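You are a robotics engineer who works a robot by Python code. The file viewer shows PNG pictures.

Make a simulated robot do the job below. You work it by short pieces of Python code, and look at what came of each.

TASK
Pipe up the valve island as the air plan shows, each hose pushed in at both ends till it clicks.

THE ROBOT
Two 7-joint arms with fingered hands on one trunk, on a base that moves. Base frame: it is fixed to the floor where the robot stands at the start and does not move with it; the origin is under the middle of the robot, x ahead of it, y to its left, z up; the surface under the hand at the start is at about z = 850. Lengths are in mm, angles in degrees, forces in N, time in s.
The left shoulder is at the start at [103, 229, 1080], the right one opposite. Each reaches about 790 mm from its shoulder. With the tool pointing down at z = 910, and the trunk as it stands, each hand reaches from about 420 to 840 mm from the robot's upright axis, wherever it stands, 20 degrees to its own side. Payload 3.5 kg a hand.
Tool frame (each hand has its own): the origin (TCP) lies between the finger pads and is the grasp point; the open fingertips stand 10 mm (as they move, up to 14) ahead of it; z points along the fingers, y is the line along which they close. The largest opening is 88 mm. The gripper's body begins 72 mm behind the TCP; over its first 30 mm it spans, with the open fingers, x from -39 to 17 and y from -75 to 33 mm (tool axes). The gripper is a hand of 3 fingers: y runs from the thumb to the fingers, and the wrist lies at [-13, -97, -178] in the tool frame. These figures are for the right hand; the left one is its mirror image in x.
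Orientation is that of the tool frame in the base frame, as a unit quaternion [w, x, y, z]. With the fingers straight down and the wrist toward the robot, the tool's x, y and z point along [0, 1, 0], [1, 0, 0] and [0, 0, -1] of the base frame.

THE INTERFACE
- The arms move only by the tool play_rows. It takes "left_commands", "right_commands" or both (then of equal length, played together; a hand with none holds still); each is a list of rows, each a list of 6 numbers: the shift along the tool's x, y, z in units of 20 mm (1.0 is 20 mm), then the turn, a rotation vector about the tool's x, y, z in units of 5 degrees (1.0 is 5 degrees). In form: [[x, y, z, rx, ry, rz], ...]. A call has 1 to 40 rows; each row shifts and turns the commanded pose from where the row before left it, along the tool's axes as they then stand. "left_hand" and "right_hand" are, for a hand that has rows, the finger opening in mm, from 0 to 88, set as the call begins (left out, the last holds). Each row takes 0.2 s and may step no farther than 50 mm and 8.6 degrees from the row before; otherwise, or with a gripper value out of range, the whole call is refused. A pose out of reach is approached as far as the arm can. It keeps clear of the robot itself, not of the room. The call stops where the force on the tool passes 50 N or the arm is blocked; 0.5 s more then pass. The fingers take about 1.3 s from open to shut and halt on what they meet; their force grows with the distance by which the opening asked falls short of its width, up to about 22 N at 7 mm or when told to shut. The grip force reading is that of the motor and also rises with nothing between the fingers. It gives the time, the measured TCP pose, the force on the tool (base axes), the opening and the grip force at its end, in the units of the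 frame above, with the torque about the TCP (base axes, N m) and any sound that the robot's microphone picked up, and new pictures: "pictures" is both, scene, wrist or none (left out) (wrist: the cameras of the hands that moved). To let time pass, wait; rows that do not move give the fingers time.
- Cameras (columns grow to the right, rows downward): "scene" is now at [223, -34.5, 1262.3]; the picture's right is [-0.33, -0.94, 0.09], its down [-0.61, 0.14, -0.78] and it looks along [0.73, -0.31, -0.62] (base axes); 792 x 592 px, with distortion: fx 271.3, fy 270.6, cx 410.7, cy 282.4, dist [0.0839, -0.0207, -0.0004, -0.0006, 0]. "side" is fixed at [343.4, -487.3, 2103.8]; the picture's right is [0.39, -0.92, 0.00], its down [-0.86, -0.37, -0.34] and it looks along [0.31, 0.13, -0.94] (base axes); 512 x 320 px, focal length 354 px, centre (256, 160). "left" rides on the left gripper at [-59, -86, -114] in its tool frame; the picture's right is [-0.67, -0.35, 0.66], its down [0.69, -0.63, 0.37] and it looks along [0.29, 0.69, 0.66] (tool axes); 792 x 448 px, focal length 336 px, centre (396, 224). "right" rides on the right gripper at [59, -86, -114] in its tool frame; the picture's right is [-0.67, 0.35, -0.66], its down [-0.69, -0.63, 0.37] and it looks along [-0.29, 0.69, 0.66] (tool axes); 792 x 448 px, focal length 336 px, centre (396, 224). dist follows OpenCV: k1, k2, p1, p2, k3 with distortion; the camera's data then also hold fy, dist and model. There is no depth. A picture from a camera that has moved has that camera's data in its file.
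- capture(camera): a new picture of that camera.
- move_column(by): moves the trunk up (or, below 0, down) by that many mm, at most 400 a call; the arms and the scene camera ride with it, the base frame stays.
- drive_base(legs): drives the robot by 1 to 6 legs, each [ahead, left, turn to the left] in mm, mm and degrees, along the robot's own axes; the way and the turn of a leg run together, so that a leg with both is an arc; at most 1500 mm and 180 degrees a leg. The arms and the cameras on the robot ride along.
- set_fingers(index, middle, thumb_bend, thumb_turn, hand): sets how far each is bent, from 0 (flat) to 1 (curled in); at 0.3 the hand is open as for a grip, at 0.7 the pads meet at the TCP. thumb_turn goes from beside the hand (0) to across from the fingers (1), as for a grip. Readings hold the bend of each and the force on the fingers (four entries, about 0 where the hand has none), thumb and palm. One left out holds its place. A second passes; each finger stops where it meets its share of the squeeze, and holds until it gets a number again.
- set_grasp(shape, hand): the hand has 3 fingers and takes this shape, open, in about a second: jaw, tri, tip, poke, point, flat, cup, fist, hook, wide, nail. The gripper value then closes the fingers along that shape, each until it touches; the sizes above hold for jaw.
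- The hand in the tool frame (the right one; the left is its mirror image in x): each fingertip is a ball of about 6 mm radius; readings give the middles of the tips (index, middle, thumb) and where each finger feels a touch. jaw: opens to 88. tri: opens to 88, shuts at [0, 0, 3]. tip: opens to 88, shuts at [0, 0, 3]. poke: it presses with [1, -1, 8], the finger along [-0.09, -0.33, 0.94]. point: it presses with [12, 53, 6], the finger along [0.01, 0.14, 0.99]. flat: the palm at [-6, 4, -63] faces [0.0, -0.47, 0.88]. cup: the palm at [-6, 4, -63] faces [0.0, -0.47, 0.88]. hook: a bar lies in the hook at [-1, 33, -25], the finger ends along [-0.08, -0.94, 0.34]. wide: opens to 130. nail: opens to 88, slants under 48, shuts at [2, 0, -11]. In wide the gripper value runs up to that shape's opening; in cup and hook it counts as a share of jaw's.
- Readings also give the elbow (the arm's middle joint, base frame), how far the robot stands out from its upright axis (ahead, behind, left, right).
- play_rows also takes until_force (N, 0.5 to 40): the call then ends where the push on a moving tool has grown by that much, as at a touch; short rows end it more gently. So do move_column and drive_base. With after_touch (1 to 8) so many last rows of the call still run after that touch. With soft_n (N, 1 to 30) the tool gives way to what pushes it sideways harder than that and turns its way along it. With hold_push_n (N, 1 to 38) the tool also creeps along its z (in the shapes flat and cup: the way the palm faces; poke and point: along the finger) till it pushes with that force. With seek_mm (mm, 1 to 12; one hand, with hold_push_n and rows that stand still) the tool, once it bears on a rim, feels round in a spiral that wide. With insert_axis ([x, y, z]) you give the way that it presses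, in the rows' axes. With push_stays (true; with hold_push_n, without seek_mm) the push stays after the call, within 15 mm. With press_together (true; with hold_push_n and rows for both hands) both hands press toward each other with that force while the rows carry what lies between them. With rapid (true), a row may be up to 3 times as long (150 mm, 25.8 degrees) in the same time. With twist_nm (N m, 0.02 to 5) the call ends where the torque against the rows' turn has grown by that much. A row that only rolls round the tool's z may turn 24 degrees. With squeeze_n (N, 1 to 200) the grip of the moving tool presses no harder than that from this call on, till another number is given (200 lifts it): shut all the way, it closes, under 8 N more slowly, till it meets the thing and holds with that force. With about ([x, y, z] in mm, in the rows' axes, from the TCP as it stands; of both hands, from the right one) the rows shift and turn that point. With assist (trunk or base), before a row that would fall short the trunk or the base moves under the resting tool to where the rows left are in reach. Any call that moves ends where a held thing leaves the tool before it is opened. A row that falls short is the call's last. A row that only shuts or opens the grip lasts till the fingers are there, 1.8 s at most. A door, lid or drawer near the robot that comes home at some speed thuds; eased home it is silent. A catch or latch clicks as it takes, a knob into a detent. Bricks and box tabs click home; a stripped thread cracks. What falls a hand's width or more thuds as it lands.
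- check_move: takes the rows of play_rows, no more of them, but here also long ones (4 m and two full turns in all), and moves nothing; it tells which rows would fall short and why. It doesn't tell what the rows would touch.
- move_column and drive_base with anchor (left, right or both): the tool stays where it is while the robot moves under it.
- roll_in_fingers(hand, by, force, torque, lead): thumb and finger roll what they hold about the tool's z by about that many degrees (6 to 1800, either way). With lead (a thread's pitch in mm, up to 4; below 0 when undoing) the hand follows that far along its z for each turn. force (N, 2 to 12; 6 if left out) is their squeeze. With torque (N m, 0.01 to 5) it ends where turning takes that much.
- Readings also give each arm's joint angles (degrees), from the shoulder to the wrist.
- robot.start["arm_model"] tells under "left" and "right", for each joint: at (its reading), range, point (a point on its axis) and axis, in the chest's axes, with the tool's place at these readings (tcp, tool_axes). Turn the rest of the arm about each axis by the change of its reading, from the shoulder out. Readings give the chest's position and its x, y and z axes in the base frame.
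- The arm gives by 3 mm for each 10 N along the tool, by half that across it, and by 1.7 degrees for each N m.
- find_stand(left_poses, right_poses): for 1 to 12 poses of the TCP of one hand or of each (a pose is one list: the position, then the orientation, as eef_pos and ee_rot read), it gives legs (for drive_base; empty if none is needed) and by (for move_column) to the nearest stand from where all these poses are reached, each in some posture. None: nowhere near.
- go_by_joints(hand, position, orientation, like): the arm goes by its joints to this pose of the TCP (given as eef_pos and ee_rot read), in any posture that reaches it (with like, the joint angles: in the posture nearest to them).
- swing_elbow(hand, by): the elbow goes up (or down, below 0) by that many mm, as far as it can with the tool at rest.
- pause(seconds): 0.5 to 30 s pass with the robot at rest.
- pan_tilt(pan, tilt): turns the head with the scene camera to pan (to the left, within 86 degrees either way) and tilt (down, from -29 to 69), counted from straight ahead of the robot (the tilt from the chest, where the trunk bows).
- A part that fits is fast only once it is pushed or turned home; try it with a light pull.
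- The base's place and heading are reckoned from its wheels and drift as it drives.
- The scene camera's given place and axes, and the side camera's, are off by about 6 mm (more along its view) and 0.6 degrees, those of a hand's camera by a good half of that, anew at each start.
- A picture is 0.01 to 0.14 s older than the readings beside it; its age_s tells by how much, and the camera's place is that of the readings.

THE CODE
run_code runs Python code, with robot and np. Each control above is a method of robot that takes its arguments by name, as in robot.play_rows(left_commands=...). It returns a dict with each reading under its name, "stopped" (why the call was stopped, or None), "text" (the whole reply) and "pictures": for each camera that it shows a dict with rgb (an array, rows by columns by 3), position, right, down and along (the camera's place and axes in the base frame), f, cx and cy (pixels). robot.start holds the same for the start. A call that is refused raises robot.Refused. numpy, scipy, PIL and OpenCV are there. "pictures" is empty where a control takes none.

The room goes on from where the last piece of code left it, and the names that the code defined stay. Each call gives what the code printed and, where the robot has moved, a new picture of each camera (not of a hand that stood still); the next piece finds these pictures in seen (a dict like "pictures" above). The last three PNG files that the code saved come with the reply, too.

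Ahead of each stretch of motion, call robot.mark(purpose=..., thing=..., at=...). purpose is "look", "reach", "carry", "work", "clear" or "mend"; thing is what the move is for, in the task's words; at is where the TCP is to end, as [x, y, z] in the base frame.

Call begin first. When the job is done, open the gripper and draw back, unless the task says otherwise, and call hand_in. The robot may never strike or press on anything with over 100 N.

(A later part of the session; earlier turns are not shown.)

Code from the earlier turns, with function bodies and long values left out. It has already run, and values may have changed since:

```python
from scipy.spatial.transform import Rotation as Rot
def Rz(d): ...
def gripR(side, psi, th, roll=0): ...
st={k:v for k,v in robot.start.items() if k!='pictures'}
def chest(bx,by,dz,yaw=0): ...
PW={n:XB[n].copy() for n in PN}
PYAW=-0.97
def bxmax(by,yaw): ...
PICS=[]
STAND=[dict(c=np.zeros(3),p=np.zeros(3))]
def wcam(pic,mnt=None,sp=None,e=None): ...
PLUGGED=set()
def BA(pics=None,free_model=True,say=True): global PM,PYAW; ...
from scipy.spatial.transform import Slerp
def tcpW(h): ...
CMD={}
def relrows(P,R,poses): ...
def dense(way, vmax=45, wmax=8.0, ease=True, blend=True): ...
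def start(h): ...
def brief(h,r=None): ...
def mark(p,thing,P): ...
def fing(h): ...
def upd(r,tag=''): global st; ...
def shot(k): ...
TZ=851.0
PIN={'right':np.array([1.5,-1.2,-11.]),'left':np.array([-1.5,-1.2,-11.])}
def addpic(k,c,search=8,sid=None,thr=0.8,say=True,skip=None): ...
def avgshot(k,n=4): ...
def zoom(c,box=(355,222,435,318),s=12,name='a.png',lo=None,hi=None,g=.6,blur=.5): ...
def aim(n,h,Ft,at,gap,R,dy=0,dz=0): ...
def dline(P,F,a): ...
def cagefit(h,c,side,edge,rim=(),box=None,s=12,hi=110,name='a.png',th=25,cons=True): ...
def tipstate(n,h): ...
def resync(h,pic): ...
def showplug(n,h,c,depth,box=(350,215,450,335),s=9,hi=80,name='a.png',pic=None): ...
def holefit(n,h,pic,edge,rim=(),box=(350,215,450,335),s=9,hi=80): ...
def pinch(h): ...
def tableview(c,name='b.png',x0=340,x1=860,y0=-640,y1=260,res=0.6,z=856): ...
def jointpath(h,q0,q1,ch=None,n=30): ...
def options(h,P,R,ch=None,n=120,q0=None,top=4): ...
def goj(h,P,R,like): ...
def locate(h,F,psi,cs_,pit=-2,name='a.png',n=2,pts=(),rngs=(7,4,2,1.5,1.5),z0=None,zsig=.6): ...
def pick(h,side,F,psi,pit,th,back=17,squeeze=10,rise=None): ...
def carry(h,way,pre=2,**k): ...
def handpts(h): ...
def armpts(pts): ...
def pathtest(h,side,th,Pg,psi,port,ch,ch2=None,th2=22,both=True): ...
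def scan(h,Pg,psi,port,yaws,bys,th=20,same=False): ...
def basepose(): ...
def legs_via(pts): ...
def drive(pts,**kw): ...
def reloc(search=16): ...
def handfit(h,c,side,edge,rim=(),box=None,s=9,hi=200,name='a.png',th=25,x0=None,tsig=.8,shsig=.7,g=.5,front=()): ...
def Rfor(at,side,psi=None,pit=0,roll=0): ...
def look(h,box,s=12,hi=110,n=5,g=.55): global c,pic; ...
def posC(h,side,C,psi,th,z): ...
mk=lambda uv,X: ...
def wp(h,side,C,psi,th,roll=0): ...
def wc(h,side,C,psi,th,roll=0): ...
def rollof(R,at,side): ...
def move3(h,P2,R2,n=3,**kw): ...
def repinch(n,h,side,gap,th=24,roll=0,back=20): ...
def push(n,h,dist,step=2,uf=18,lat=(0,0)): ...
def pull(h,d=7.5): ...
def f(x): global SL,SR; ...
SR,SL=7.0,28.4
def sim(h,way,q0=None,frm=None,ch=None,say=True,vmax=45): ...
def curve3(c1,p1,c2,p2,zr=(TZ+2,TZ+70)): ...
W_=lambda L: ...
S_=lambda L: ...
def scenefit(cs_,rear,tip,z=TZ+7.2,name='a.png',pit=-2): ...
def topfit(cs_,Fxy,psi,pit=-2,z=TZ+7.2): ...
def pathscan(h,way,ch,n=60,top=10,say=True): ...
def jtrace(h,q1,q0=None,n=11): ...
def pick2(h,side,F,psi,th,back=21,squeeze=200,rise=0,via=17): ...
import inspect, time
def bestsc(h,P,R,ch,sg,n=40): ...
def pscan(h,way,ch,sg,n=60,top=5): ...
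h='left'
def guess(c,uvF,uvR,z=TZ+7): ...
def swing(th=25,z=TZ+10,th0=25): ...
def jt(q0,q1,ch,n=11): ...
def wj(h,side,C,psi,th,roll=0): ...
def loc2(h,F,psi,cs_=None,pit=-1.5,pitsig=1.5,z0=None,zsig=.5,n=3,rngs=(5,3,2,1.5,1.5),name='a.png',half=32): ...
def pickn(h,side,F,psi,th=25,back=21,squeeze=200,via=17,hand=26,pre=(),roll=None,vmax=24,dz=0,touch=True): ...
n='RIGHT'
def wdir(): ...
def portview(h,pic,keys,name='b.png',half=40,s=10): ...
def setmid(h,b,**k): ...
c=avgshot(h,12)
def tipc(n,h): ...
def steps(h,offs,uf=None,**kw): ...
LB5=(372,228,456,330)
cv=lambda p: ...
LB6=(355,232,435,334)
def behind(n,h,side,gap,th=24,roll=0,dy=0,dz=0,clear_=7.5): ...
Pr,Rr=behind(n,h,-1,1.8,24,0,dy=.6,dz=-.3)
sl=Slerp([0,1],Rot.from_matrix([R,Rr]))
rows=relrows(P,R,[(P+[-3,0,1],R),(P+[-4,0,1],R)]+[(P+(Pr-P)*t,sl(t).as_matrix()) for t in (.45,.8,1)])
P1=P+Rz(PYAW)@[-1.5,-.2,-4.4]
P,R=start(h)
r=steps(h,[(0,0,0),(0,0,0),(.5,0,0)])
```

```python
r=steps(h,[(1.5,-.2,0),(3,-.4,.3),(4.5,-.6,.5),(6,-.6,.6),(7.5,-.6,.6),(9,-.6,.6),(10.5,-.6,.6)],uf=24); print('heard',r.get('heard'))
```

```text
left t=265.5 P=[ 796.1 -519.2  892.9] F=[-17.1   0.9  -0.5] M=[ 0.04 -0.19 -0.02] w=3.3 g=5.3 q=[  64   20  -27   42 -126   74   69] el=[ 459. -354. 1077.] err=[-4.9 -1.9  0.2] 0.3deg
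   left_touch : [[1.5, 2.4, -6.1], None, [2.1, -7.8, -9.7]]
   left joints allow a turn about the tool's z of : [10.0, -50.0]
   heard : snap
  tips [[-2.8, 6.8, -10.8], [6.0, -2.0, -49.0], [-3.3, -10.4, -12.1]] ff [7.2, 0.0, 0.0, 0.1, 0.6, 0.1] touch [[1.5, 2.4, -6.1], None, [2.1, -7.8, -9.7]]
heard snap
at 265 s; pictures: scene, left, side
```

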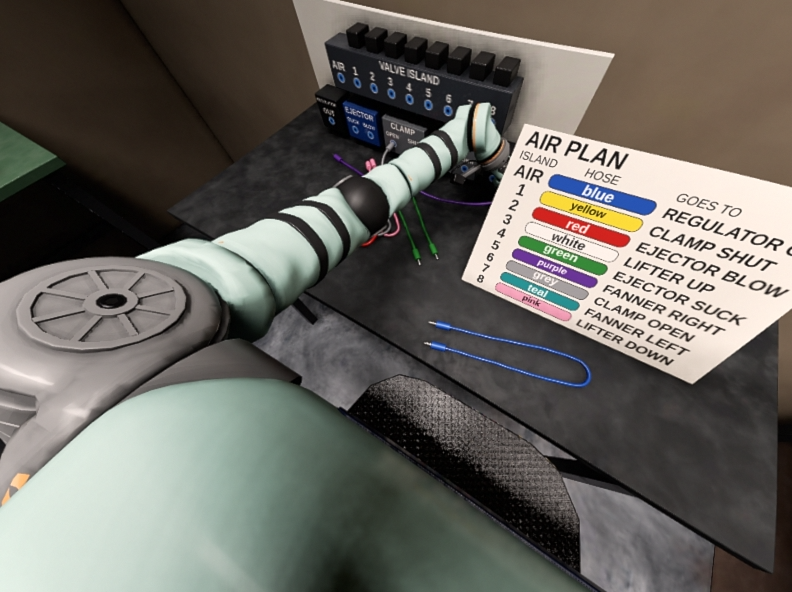

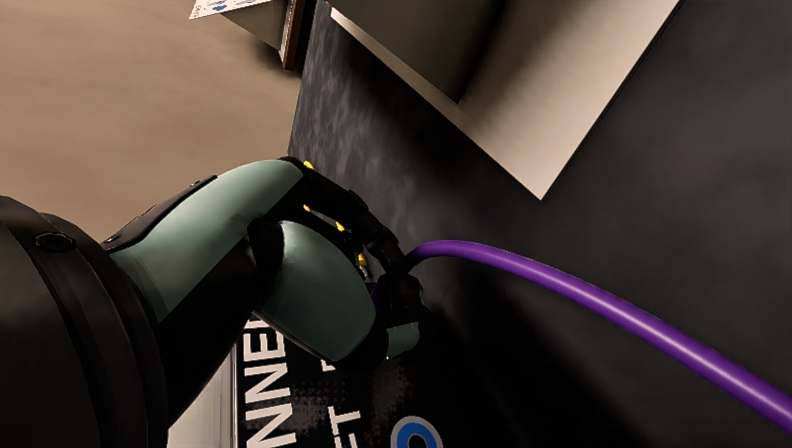

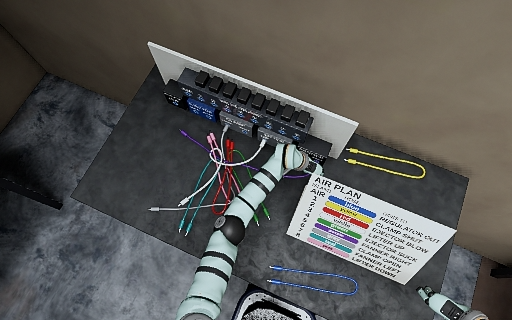

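```python
PLUGGED.add('RIGHT')
def tug(h,unload=5,d=3.5,squeeze=8):
    P,R=start(h); Rp=Rz(PYAW); offs=[unload*.6,unload,unload,unload+d*.5,unload+d,unload+d]; pts=[P+Rp@np.array([-o,0,0]) for o in offs]
    r=upd(robot.play_rows(**{h+'_commands':relrows(P,R,[(p,R) for p in pts]),h+'_hand':0},squeeze_n=squeeze)); CMD[h]=(pts[-1],R); brief(h,r); fing(h); return r
r=tug(h)
```

```text
left t=267.2 P=[ 792.  -518.1  893.8] F=[1.1 0.7 0.2] M=[-0.04 -0.04 -0.04] w=2.1 g=4.0 q=[  62   22  -27   46 -127   74   71] el=[ 454. -347. 1069.] err=[-0.4 -0.9  1.1] 0.2deg
   left joints allow a turn about the tool's z of : [20.0, -50.0]
  tips [[-3.3, 6.3, -10.6], [6.9, -1.9, -48.0], [-2.4, -9.8, -11.9]] ff [0.1, 0.0, 0.0, 0.1, 0.0, 0.0] touch None
at 267 s; pictures: scene, left, side
```

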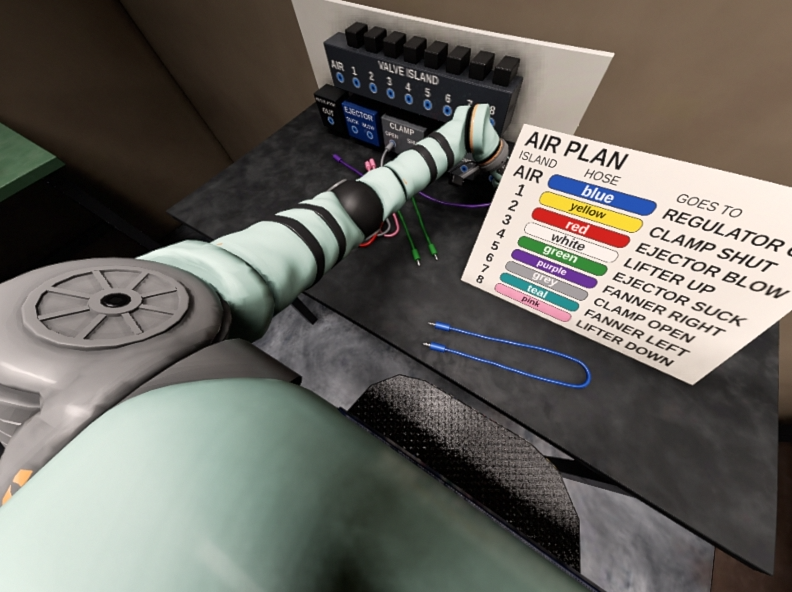

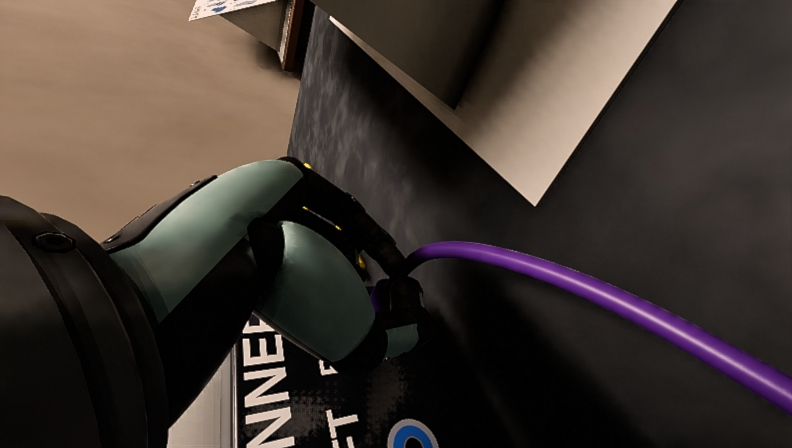

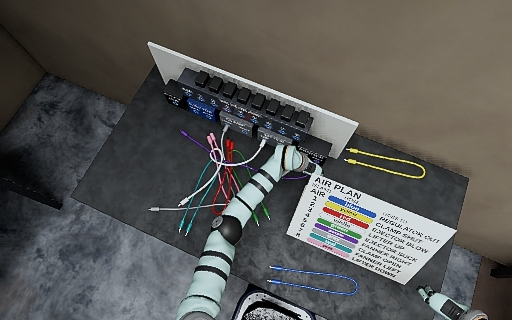

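```python
r=steps(h,[(0,0,0)]*3,squeeze_n=20)
if max(st[h+'_finger forces'])>3: r=steps(h,[(-1.5,0,0),(-3,0,0),(-3,0,0)])
```

```text
left t=268.0 P=[ 792.  -518.   893.6] F=[ 0.8  0.  -0.5] M=[ 0.01 -0.03  0.  ] w=2.1 g=9.2 q=[  62   22  -27   46 -127   75   71] el=[ 451. -346. 1069.] err=[-0.4 -0.8  0.9] 0.2deg
   left_mean force : [0.16, 0.59, -0.2]
   right_mean force : [0.27, -0.07, 0.1]
   left joints allow a turn about the tool's z of : [20.0, -50.0]
  tips [[-3.3, 6.3, -10.6], [7.1, -1.7, -48.8], [-3.0, -9.2, -10.4]] ff [0.0, 0.0, 0.0, 0.1, 0.0, 0.1] touch None
at 268 s; pictures: scene, side
```

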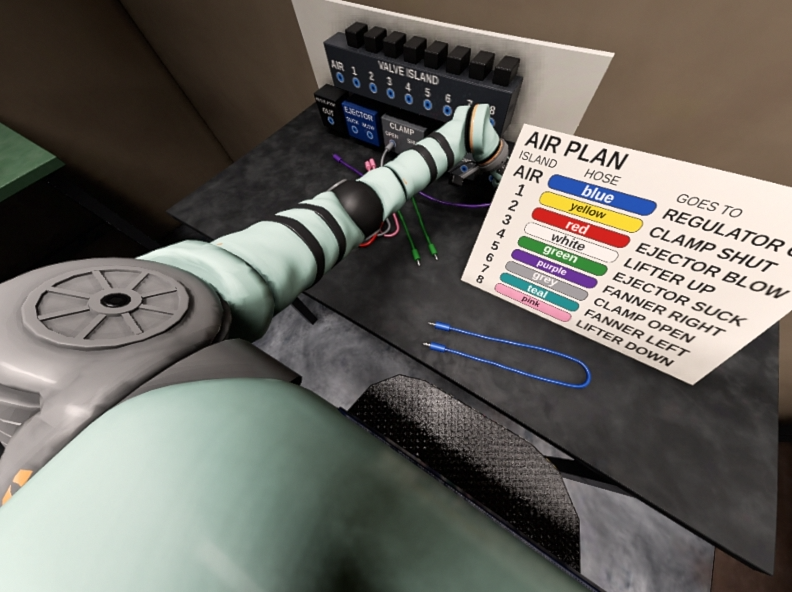

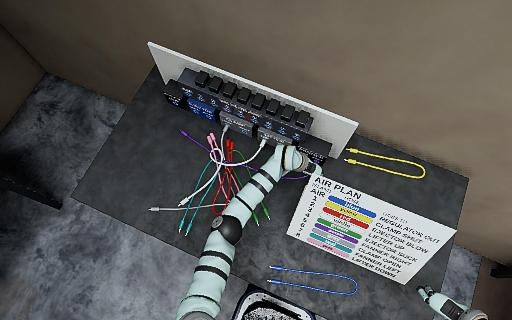

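```python
r=steps(h,[(-1.5,0,0),(-3,0,0),(-3,0,0),(-3,0,0)])
```

```text
left t=269.3 P=[ 792.1 -518.3  892.7] F=[ 4.9 -0.1  0.3] M=[ 0.    0.07 -0.06] w=1.7 g=19.6 q=[  61   22  -28   47 -127   75   72] el=[ 451. -342. 1069.] err=[ 2.6 -1.2 -0. ] 0.2deg
   left_mean force : [5.04, 0.37, -0.2]
   right_mean force : [-0.05, 0.07, -0.27]
   left joints allow a turn about the tool's z of : [20.0, -50.0]
  tips [[-3.3, 6.3, -10.6], [7.1, -1.7, -48.8], [-3.4, -9.1, -12.3]] ff [0.0, 0.1, 0.1, 0.0, 0.1, 0.0] touch None
at 269 s; pictures: scene, side
```

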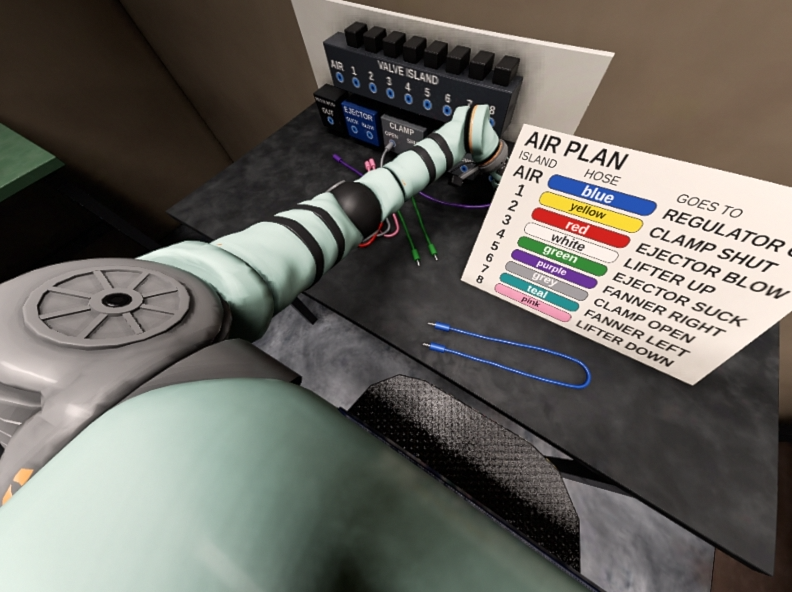

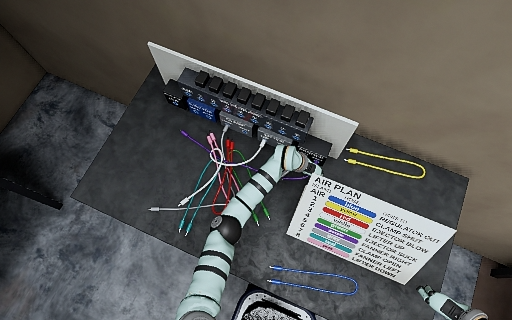

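```python
t0=time.time()
wA=[wp(h,-1,(766,-15,TZ+9),78,15),wp(h,-1,(745,-80,TZ+22),72,15),wp(h,-1,(728,-125,TZ+18),70,15),wp(h,-1,(735,-115,TZ+80),60,15),wp(h,-1,(765,-93,TZ+9),43,15),wp(h,-1,(728,-130,TZ+20),43,15)]
wW=[wp(h,-1,(528,-127,TZ+9),165,25),wp(h,-1,(540,-60,950),130,30),wp(h,-1,(620,-30,1020),80,35),wp(h,-1,(720,-130,1040),10,30),wp(h,-1,(790,-175,1028),0,25),wp(h,-1,(806,-175,1028),0,25)]
for yaw in (-20,-5,10):
    for by in (-300,-380,-460):
        bx=min(bxmax(by,yaw),135); ch=chest(bx,by,130,yaw); o=[]
        for nm,w in (('A',wA),('W',wW)):
            for sg in (1,-1):
                v,q,seg=pscan(h,w,ch,sg,n=60,top=5); o.append((nm,sg,int(v),None if q is None or v<0 else q.round().astype(int).tolist()))
        print(int(bx),by,yaw,o)
print(time.time()-t0)
```

```text
135 -300 -20 [('A', 1, 11, [29, 7, 42, 94, 150, 92, 119]), ('A', -1, 35, [24, 72, -34, 94, 53, -62, 57]), ('W', 1, -123, None), ('W', -1, -257, None)]
135 -380 -20 [('A', 1, 17, [64, 4, 100, 89, 133, 82, 72]), ('A', -1, 37, [23, 83, -42, 88, 58, -44, 49]), ('W', 1, -15, None), ('W', -1, -128, None)]
134 -460 -20 [('A', 1, 26, [67, 19, 112, 78, 130, 80, 61]), ('A', -1, 44, [9, 49, 21, 77, 59, -70, 2]), ('W', 1, 3, [9, -1, 28, 119, 55, 161, 143]), ('W', -1, 9, [12, -6, 32, 119, 1, -147, 90])]
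135 -300 -5 [('A', 1, 11, [83, 59, -109, 80, -143, 39, -127]), ('A', -1, 49, [38, 42, -25, 79, 47, -74, 35]), ('W', 1, 3, [100, 33, -125, 99, -110, 100, -62]), ('W', -1, 4, [112, 22, -142, 98, 138, -78, 165])]
135 -380 -5 [('A', 1, 13, [47, 2, 51, 74, 147, 81, 106]), ('A', -1, 50, [34, 45, -16, 74, 52, -69, 20]), ('W', 1, -10, None), ('W', -1, 4, [108, 36, -143, 105, 124, -80, 167])]
135 -460 -5 [('A', 1, 17, [71, 8, 101, 65, 130, 70, 76]), ('A', -1, 43, [67, 70, -93, 65, 81, -25, 23]), ('W', 1, 3, [19, -3, 13, 107, 53, 161, 147]), ('W', -1, 14, [20, -7, 17, 107, 1, -149, 96])]
135 -300 10 [('A', 1, 4, [54, -6, 26, 56, 147, 70, 131]), ('A', -1, 31, [81, 35, -95, 57, 70, -41, 46]), ('W', 1, -103, None), ('W', -1, -104, None)]
135 -380 10 [('A', 1, 9, [63, -5, 54, 51, 142, 65, 112]), ('A', -1, 26, [83, 39, -107, 51, 87, -28, 28]), ('W', 1, -106, None), ('W', -1, -107, None)]
135 -460 10 [('A', 1, 9, [74, 6, 89, 36, 127, 55, 98]), ('A', -1, 11, [65, 38, -56, 35, 80, -43, -5]), ('W', 1, -124, None), ('W', -1, -122, None)]
10.320191144943237
at 269 s; pictures: none, as the robot has not moved
```

```python
t0=time.time()
H='right'
wWr=[wp(H,1,(528,-127,TZ+9),165,25),wp(H,1,(540,-80,950),135,30),wp(H,1,(610,-70,1020),85,35),wp(H,1,(720,-150,1035),15,28,30),wp(H,1,(790,-175,1028),0,22,45),wp(H,1,(806,-175,1028),0,22,45)]
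for yaw in (0,15,30,45):
    for by in (0,-100,-200,-300):
        bx=min(bxmax(by,yaw),135); ch=chest(bx,by,130,yaw); o=[]
        for nm,hh,w,sg in (('A','left',wA,-1),('A','left',wA,1),('Wr',H,wWr,1),('Wr',H,wWr,-1)):
            v,q,seg=pscan(hh,w,ch,sg,n=60,top=5); o.append((nm,sg,int(v),None if q is None or v<0 else q.round().astype(int).tolist()))
        print(int(bx),by,yaw,o)
print(time.time()-t0)
```

```text
135 0 0 [('A', -1, 5, [84, 8, -90, 44, 67, -64, 74]), ('A', 1, -104, None), ('Wr', 1, 0, None), ('Wr', -1, -147, None)]
135 -100 0 [('A', -1, 36, [86, 27, -100, 64, 66, -58, 80]), ('A', 1, 15, [94, 23, -117, 64, -133, 48, -121]), ('Wr', 1, 15, [103, 3, -127, 60, -76, 108, -62]), ('Wr', -1, -131, None)]
135 -200 0 [('A', -1, 47, [66, 40, -71, 73, 55, -66, 63]), ('A', 1, 19, [92, 38, -116, 72, -138, 43, -121]), ('Wr', 1, -999, None), ('Wr', -1, -999, None)]
135 -300 0 [('A', -1, 49, [75, 53, -91, 73, 61, -46, 59]), ('A', 1, 9, [46, -4, 33, 72, 145, 79, 123]), ('Wr', 1, -999, None), ('Wr', -1, -999, None)]
135 0 15 [('A', -1, -999, None), ('A', 1, -999, None), ('Wr', 1, 38, [86, 48, -109, 97, -104, 108, -44]), ('Wr', -1, -158, None)]
135 -100 15 [('A', -1, -110, None), ('A', 1, -150, None), ('Wr', 1, 43, [86, 32, -103, 82, -103, 115, -44]), ('Wr', -1, -135, None)]
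135 -200 15 [('A', -1, 11, [73, 12, -65, 43, 54, -58, 40]), ('A', 1, 3, [60, -9, -1, 42, 153, 66, 156]), ('Wr', 1, 27, [86, 13, -98, 58, -110, 128, -54]), ('Wr', -1, -119, None)]
135 -300 15 [('A', -1, 17, [64, 17, -40, 45, 47, -59, 20]), ('A', 1, 3, [60, -7, 24, 45, 149, 64, 135]), ('Wr', 1, -999, None), ('Wr', -1, -999, None)]
132 0 30 [('A', -1, -999, None), ('A', 1, -999, None), ('Wr', 1, 32, [78, 69, -106, 111, -106, 103, -35]), ('Wr', -1, -118, None)]
130 -100 30 [('A', -1, -999, None), ('A', 1, -999, None), ('Wr', 1, 36, [64, 53, -80, 99, -122, 127, -39]), ('Wr', -1, -120, None)]
128 -200 30 [('A', -1, -999, None), ('A', 1, -999, None), ('Wr', 1, 36, [73, 36, -84, 80, -117, 128, -40]), ('Wr', -1, -108, None)]
126 -300 30 [('A', -1, -999, None), ('A', 1, -999, None), ('Wr', 1, 6, [80, 15, -86, 48, -120, 135, -55]), ('Wr', -1, 3, [101, 5, -141, 48, -160, -108, -168])]
131 0 45 [('A', -1, -999, None), ('A', 1, -999, None), ('Wr', 1, 22, [18, 84, -45, 122, -127, 122, -40]), ('Wr', -1, -140, None)]
129 -100 45 [('A', -1, -999, None), ('A', 1, -999, None), ('Wr', 1, 18, [29, 64, -44, 112, -144, 146, -45]), ('Wr', -1, -101, None)]
127 -200 45 [('A', -1, -999, None), ('A', 1, -999, None), ('Wr', 1, 30, [77, 58, -99, 98, -94, 102, -24]), ('Wr', -1, 3, [49, 53, -58, 98, 154, -141, -110])]
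125 -300 45 [('A', -1, -999, None), ('A', 1, -999, None), ('Wr', 1, -10, None), ('Wr', -1, 3, [57, 35, -56, 75, 159, -154, -102])]
10.31326699256897
at 269 s; pictures: none, as the robot has not moved
```

```python
def ride(P,R,b0,b1):
    # where a hand ends up when the base goes from b0 to b1
    D=Rz(b1[2]-b0[2]); return D@(P-[b0[0],b0[1],0])+[b1[0],b1[1],0],D@R
b0=basepose()
ret=[wp(h,-1,(775,-512,935),0,24),wp(h,-1,(700,-490,985),15,22)]
q1,_=sim(h,ret)
for b1 in [(135,-140,4),(135,-200,0),(135,-140,10),(135,-260,5)]:
    fr=ride(*ret[-1],b0,b1); print(b1,fr[0].round()); sim(h,[wp(h,-1,(745,0,930),60,15)]+wA,q0=q1,frm=fr,ch=chest(b1[0],b1[1],130,b1[2]))
```

```text
0 q [  62   29  -36   57 -120   72   81] minscore 37 lim 37 arm 79 hand 27 body 242
1 q [  63   53  -53   94 -120   61  130] minscore 42 lim 42 arm 97 hand 6 body 262
(135, -140, 4) [695.  35. 975.]
0 q [  62   31  -47   78 -161   77  169] minscore -103 lim 3 arm 171 hand 48 body 244
1 q [  67   15  -44   43 -161   69  169] minscore -131 lim 3 arm 135 hand 2 body 207
2 q [  68   12  -47   48 -161   73  169] minscore -132 lim 3 arm 139 hand 13 body 199
3 q [  71    5  -48   42 -161   72  169] minscore -137 lim 3 arm 147 hand 29 body 185
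4 q [  70   16  -50   64 -161   79  169] minscore -126 lim 3 arm 158 hand 43 body 201
5 q [  66   16  -55   54 -148   55  158] minscore -101 lim 3 arm 138 hand 24 body 206
6 q [  63   15  -54   66 -160   64  165] minscore 4 lim 4 arm 138 hand 29 body 201
(135, -200, 0) [706. -64. 975.]
0 q [  53   43  -41   86 -160   76  168] minscore 4 lim 4 arm 164 hand 50 body 267
1 q [  56   30  -39   62 -161   72  169] minscore -125 lim 3 arm 137 hand 10 body 238
2 q [  58   28  -43   67 -161   76  169] minscore -128 lim 3 arm 140 hand 20 body 232
3 q [  59   24  -45   67 -161   77  169] minscore -133 lim 3 arm 142 hand 34 body 223
4 q [  62   31  -46   79 -161   81  169] minscore -124 lim 3 arm 158 hand 47 body 234
5 q [  57   29  -48   67 -149   59  155] minscore 3 lim 3 arm 134 hand 24 body 233
6 q [  56   29  -50   78 -158   65  164] minscore 6 lim 6 arm 134 hand 29 body 232
(135, -140, 10) [673.  93. 975.]
0 q [  66   23  -50   70 -161   73  169] minscore 3 lim 3 arm 177 hand 50 body 227
1 q [  82   -7  -42    5 -161   50  169] minscore -127 lim -15 arm 149 hand 6 body 161
2 q [  84  -13  -45    5 -161   53  169] minscore -132 lim -15 arm 154 hand 13 body 146
3 q [  85  -17  -48    5 -161   54  169] minscore -134 lim -15 arm 160 hand 23 body 131
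4 q [  91  -13  -35    5 -160   60  158] minscore -141 lim -15 arm 155 hand 22 body 138
5 q [  81  -10  -10    5 -160   45  125] minscore -129 lim -15 arm 150 hand 21 body 154
6 q [  83  -14  -21    5 -157   49  133] minscore -132 lim -15 arm 155 hand 25 body 149
(135, -260, 5) [692. -75. 975.]
0 q [  55   42  -40   79 -153   71  159] minscore 11 lim 11 arm 169 hand 50 body 266
1 q [  57   29  -40   59 -161   67  169] minscore -114 lim 3 arm 138 hand 16 body 236
2 q [  58   28  -44   67 -161   72  169] minscore -117 lim 3 arm 140 hand 26 body 233
3 q [  58   25  -46   68 -161   73  169] minscore -123 lim 3 arm 139 hand 35 body 225
4 q [  61   32  -47   80 -161   77  169] minscore -114 lim 3 arm 157 hand 53 body 236
5 q [  60   29  -50   61 -138   55  145] minscore 9 lim 9 arm 137 hand 24 body 236
6 q [  58   31  -52   75 -148   60  158] minscore 14 lim 14 arm 140 hand 29 body 238
at 269 s; pictures: none, as the robot has not moved
```

```python
for b1 in [(135,-350,8),(135,-400,3),(135,-430,0),(135,-380,12)]:
    fr=ride(*ret[-1],b0,b1); print(b1,fr[0].round()); sim(h,[wp(h,-1,(745,-20,930),60,20),wp(h,-1,(766,-15,TZ+9),76,20),wp(h,-1,(728,-125,TZ+18),66,20),wp(h,-1,(765,-93,TZ+9),43,20)],q0=q1,frm=fr,ch=chest(b1[0],b1[1],130,b1[2]))
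```

```text
(135, -350, 8) [ 681. -136.  975.]
0 q [  57   45  -43   74 -147   64  154] minscore 17 lim 17 arm 184 hand 51 body 274
1 q [  57   34  -43   58 -161   60  169] minscore -101 lim 3 arm 135 hand 24 body 247
2 q [  56   33  -49   74 -161   67  169] minscore -109 lim 3 arm 138 hand 27 body 243
3 q [  61   34  -53   58 -128   48  136] minscore 5 lim 5 arm 136 hand 23 body 243
(135, -400, 3) [ 698. -234.  975.]
0 q [  49   56  -38   76 -140   61  149] minscore 23 lim 23 arm 190 hand 51 body 292
1 q [  48   43  -35   63 -159   59  165] minscore 5 lim 5 arm 132 hand 23 body 265
2 q [  47   44  -42   82 -161   66  169] minscore -105 lim 3 arm 134 hand 26 body 265
3 q [  54   45  -48   63 -123   48  131] minscore 9 lim 9 arm 136 hand 23 body 266
(135, -430, 0) [ 706. -294.  975.]
0 q [  43   59  -30   76 -137   61  144] minscore 27 lim 27 arm 187 hand 51 body 294
1 q [  44   49  -32   64 -155   57  163] minscore 9 lim 9 arm 133 hand 23 body 277
2 q [  41   50  -37   85 -161   65  169] minscore -101 lim 3 arm 134 hand 26 body 276
3 q [  49   51  -43   65 -119   48  126] minscore 13 lim 13 arm 136 hand 23 body 278
(135, -380, 12) [ 665. -128.  975.]
0 q [  62   42  -48   66 -139   59  148] minscore 24 lim 24 arm 195 hand 51 body 270
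1 q [  61   29  -44   49 -156   54  164] minscore 8 lim 8 arm 136 hand 23 body 239
2 q [  58   31  -51   70 -161   64  169] minscore -103 lim 3 arm 136 hand 26 body 239
3 q [  67   31  -62   48 -111   43  126] minscore 11 lim 11 arm 138 hand 23 body 239
at 269 s; pictures: none, as the robot has not moved
```

```python
ret=[wp(h,-1,(778,-513,930),0,24),wp(h,-1,(725,-470,985),5,22)]
sim(h,ret)
mark('clear','purple hose',ret[-1][0])
P,R=start(h); rows=[[0]*6]*2+relrows(P,R,dense([(P,R)]+ret,30,8))
r=upd(robot.play_rows(left_commands=rows,left_hand=26,squeeze_n=200)); CMD[h]=ret[-1]; brief(h,r)
b1=(135,-140,4); print(ride(*ret[-1],basepose(),b1)[0].round(), ride(*tcpW('right'),basepose(),b1)[0].round(), bxmax(-140,4))
```

```text
0 q [  63   28  -36   55 -119   72   80] minscore 35 lim 35 arm 77 hand 27 body 240
1 q [  64   50  -51   81 -106   64  103] minscore 50 lim 50 arm 110 hand 31 body 264
left t=272.5 P=[ 729.5 -471.4  976.7] F=[-0.9  0.2 -1.1] M=[0.02 0.01 0.02] w=26.9 g=0.1 q=[  54   38  -27   81 -131   86   94] el=[ 420. -255. 1065.] err=[-1.1 -0.7  1.3] 0.3deg
   left joints allow a turn about the tool's z of : [260.0, -40.0]
[720.  55. 975.] [ 517. -385. 1140.] 155.36643316539121
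at 272 s; pictures: scene, left, side
```

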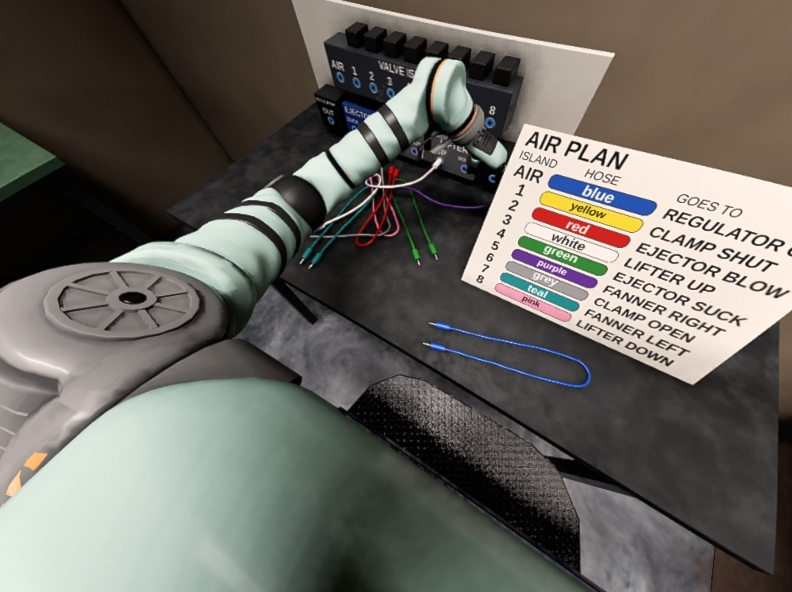

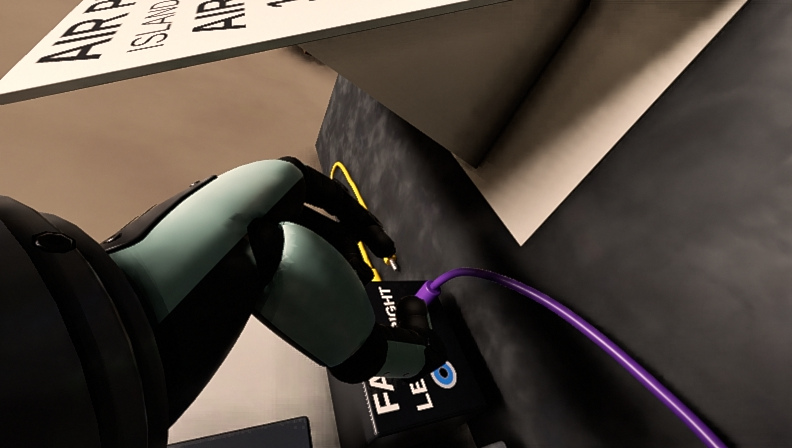

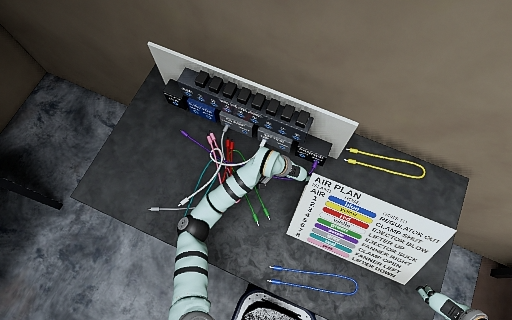

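```python
mark('reach','purple hose',np.array([766,-15,858.]))
r=drive([(135,-140,4)]); cs_=reloc()
print(tcpW('left')[0].round(),tcpW('right')[0].round())
tableview(cs_,'b.png',380,860,-560,200,0.55)
```

```text
legs [[20.6, 494.4, 3.0]]
scene 13 ports; offset [0.1 3.8 0.4] spread [0.  0.7 0.5] ncc 0.92 
rms 0.15 panel [ 827.05   -1.04 1027.82  902.8 ] +- [0. 0. 0. 0.] pitch -49.97 stand [ 1.41  2.25 -0.59] +- [1.06 1.39 0.14]
base [ 136.1 -139.     3.9]
[719.  54. 976.] [ 516. -386. 1140.]
at 276 s; pictures: scene, right, left, side, b.png
```

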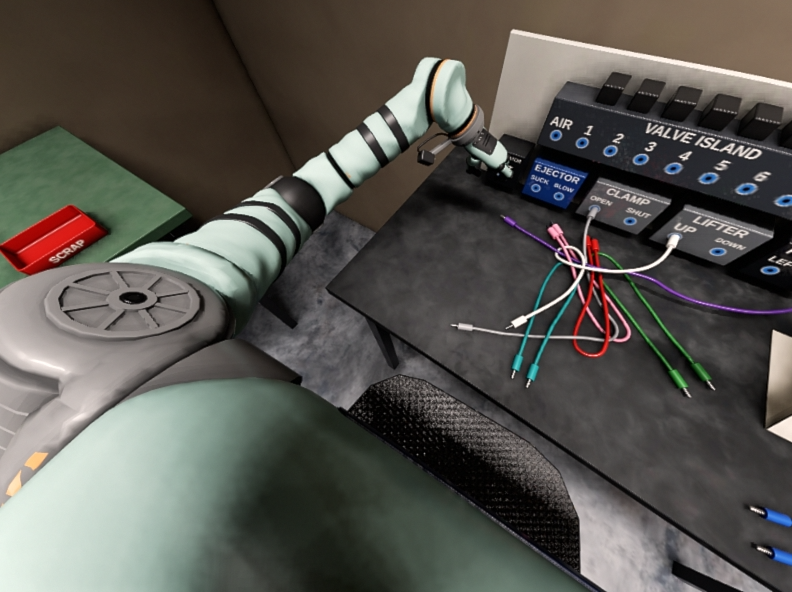

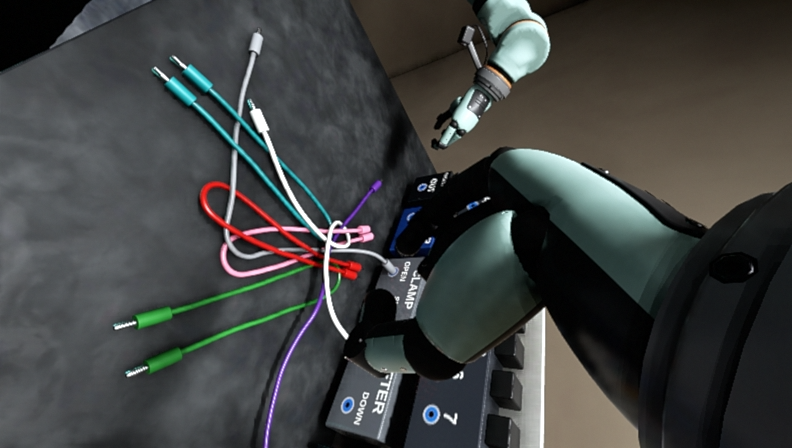

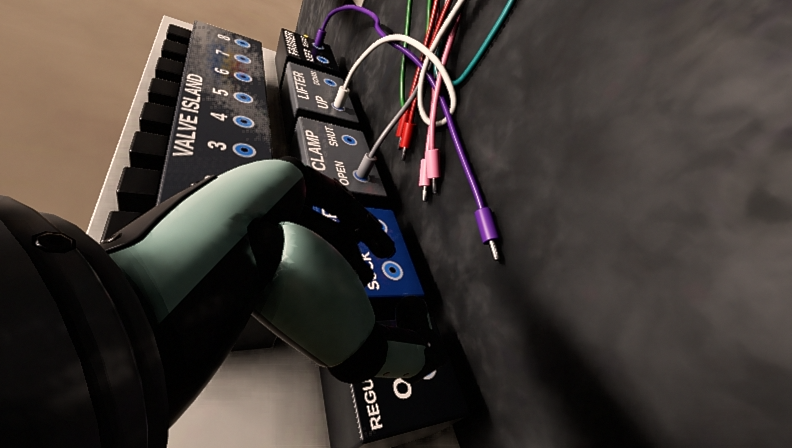

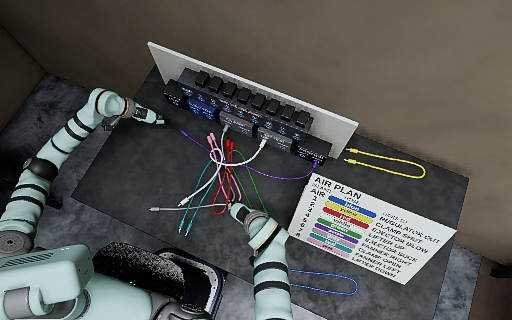

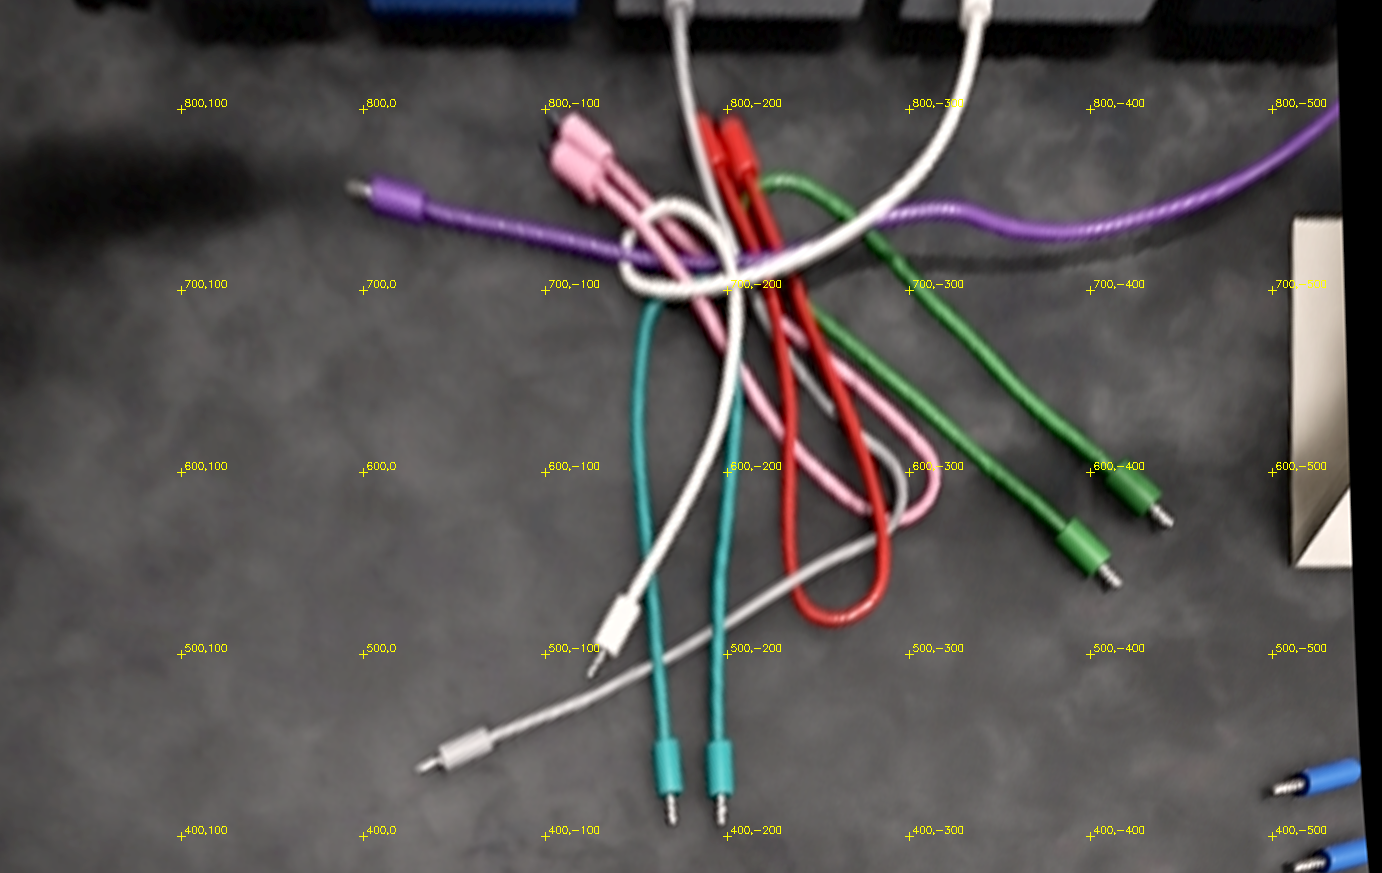

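```python
cL=avgshot('left',5); cR=avgshot('right',5)
pL=addpic('left',cL); pR=addpic('right',cR); BA([p for p in PICS if p['s']==len(STAND)-1],free_model=False)
cwL=wcam(pL); cwR=wcam(pR); cs_=wcam([p for p in PICS if p['k']=='scene'][-1])
zoom(cL,(355,0,515,215),6,'a.png',hi=255,g=.65); zoom(cR,(255,170,405,310),8,'b.png',hi=255,g=.65); zoom(avgshot('scene',6),(535,210,635,310),12,'c.png',hi=255,g=.7)
```

```text
left 8 ports; offset [ 0.  1. -1.] spread [0.  0.3 0.5] ncc 0.86 
right 3 ports; offset [-0.  -1.3 -0.4] spread [0.  0.3 0.3] ncc 0.91 {'7': ([-1.3, -0.4], 0.94, 1.0), 'OUT': ([-1.0, -0.7], 0.91, 1.0), 'DOWN': ([-1.4, -0.4], 0.93, 1.0)}
rms 0.23 panel [ 827.05   -1.04 1027.82  902.8 ] +- [0. 0. 0. 0.] pitch -49.97 stand [ 1.15  2.21 -0.54] +- [0.68 0.89 0.09]
at 276 s; pictures: a.png, b.png, c.png
```

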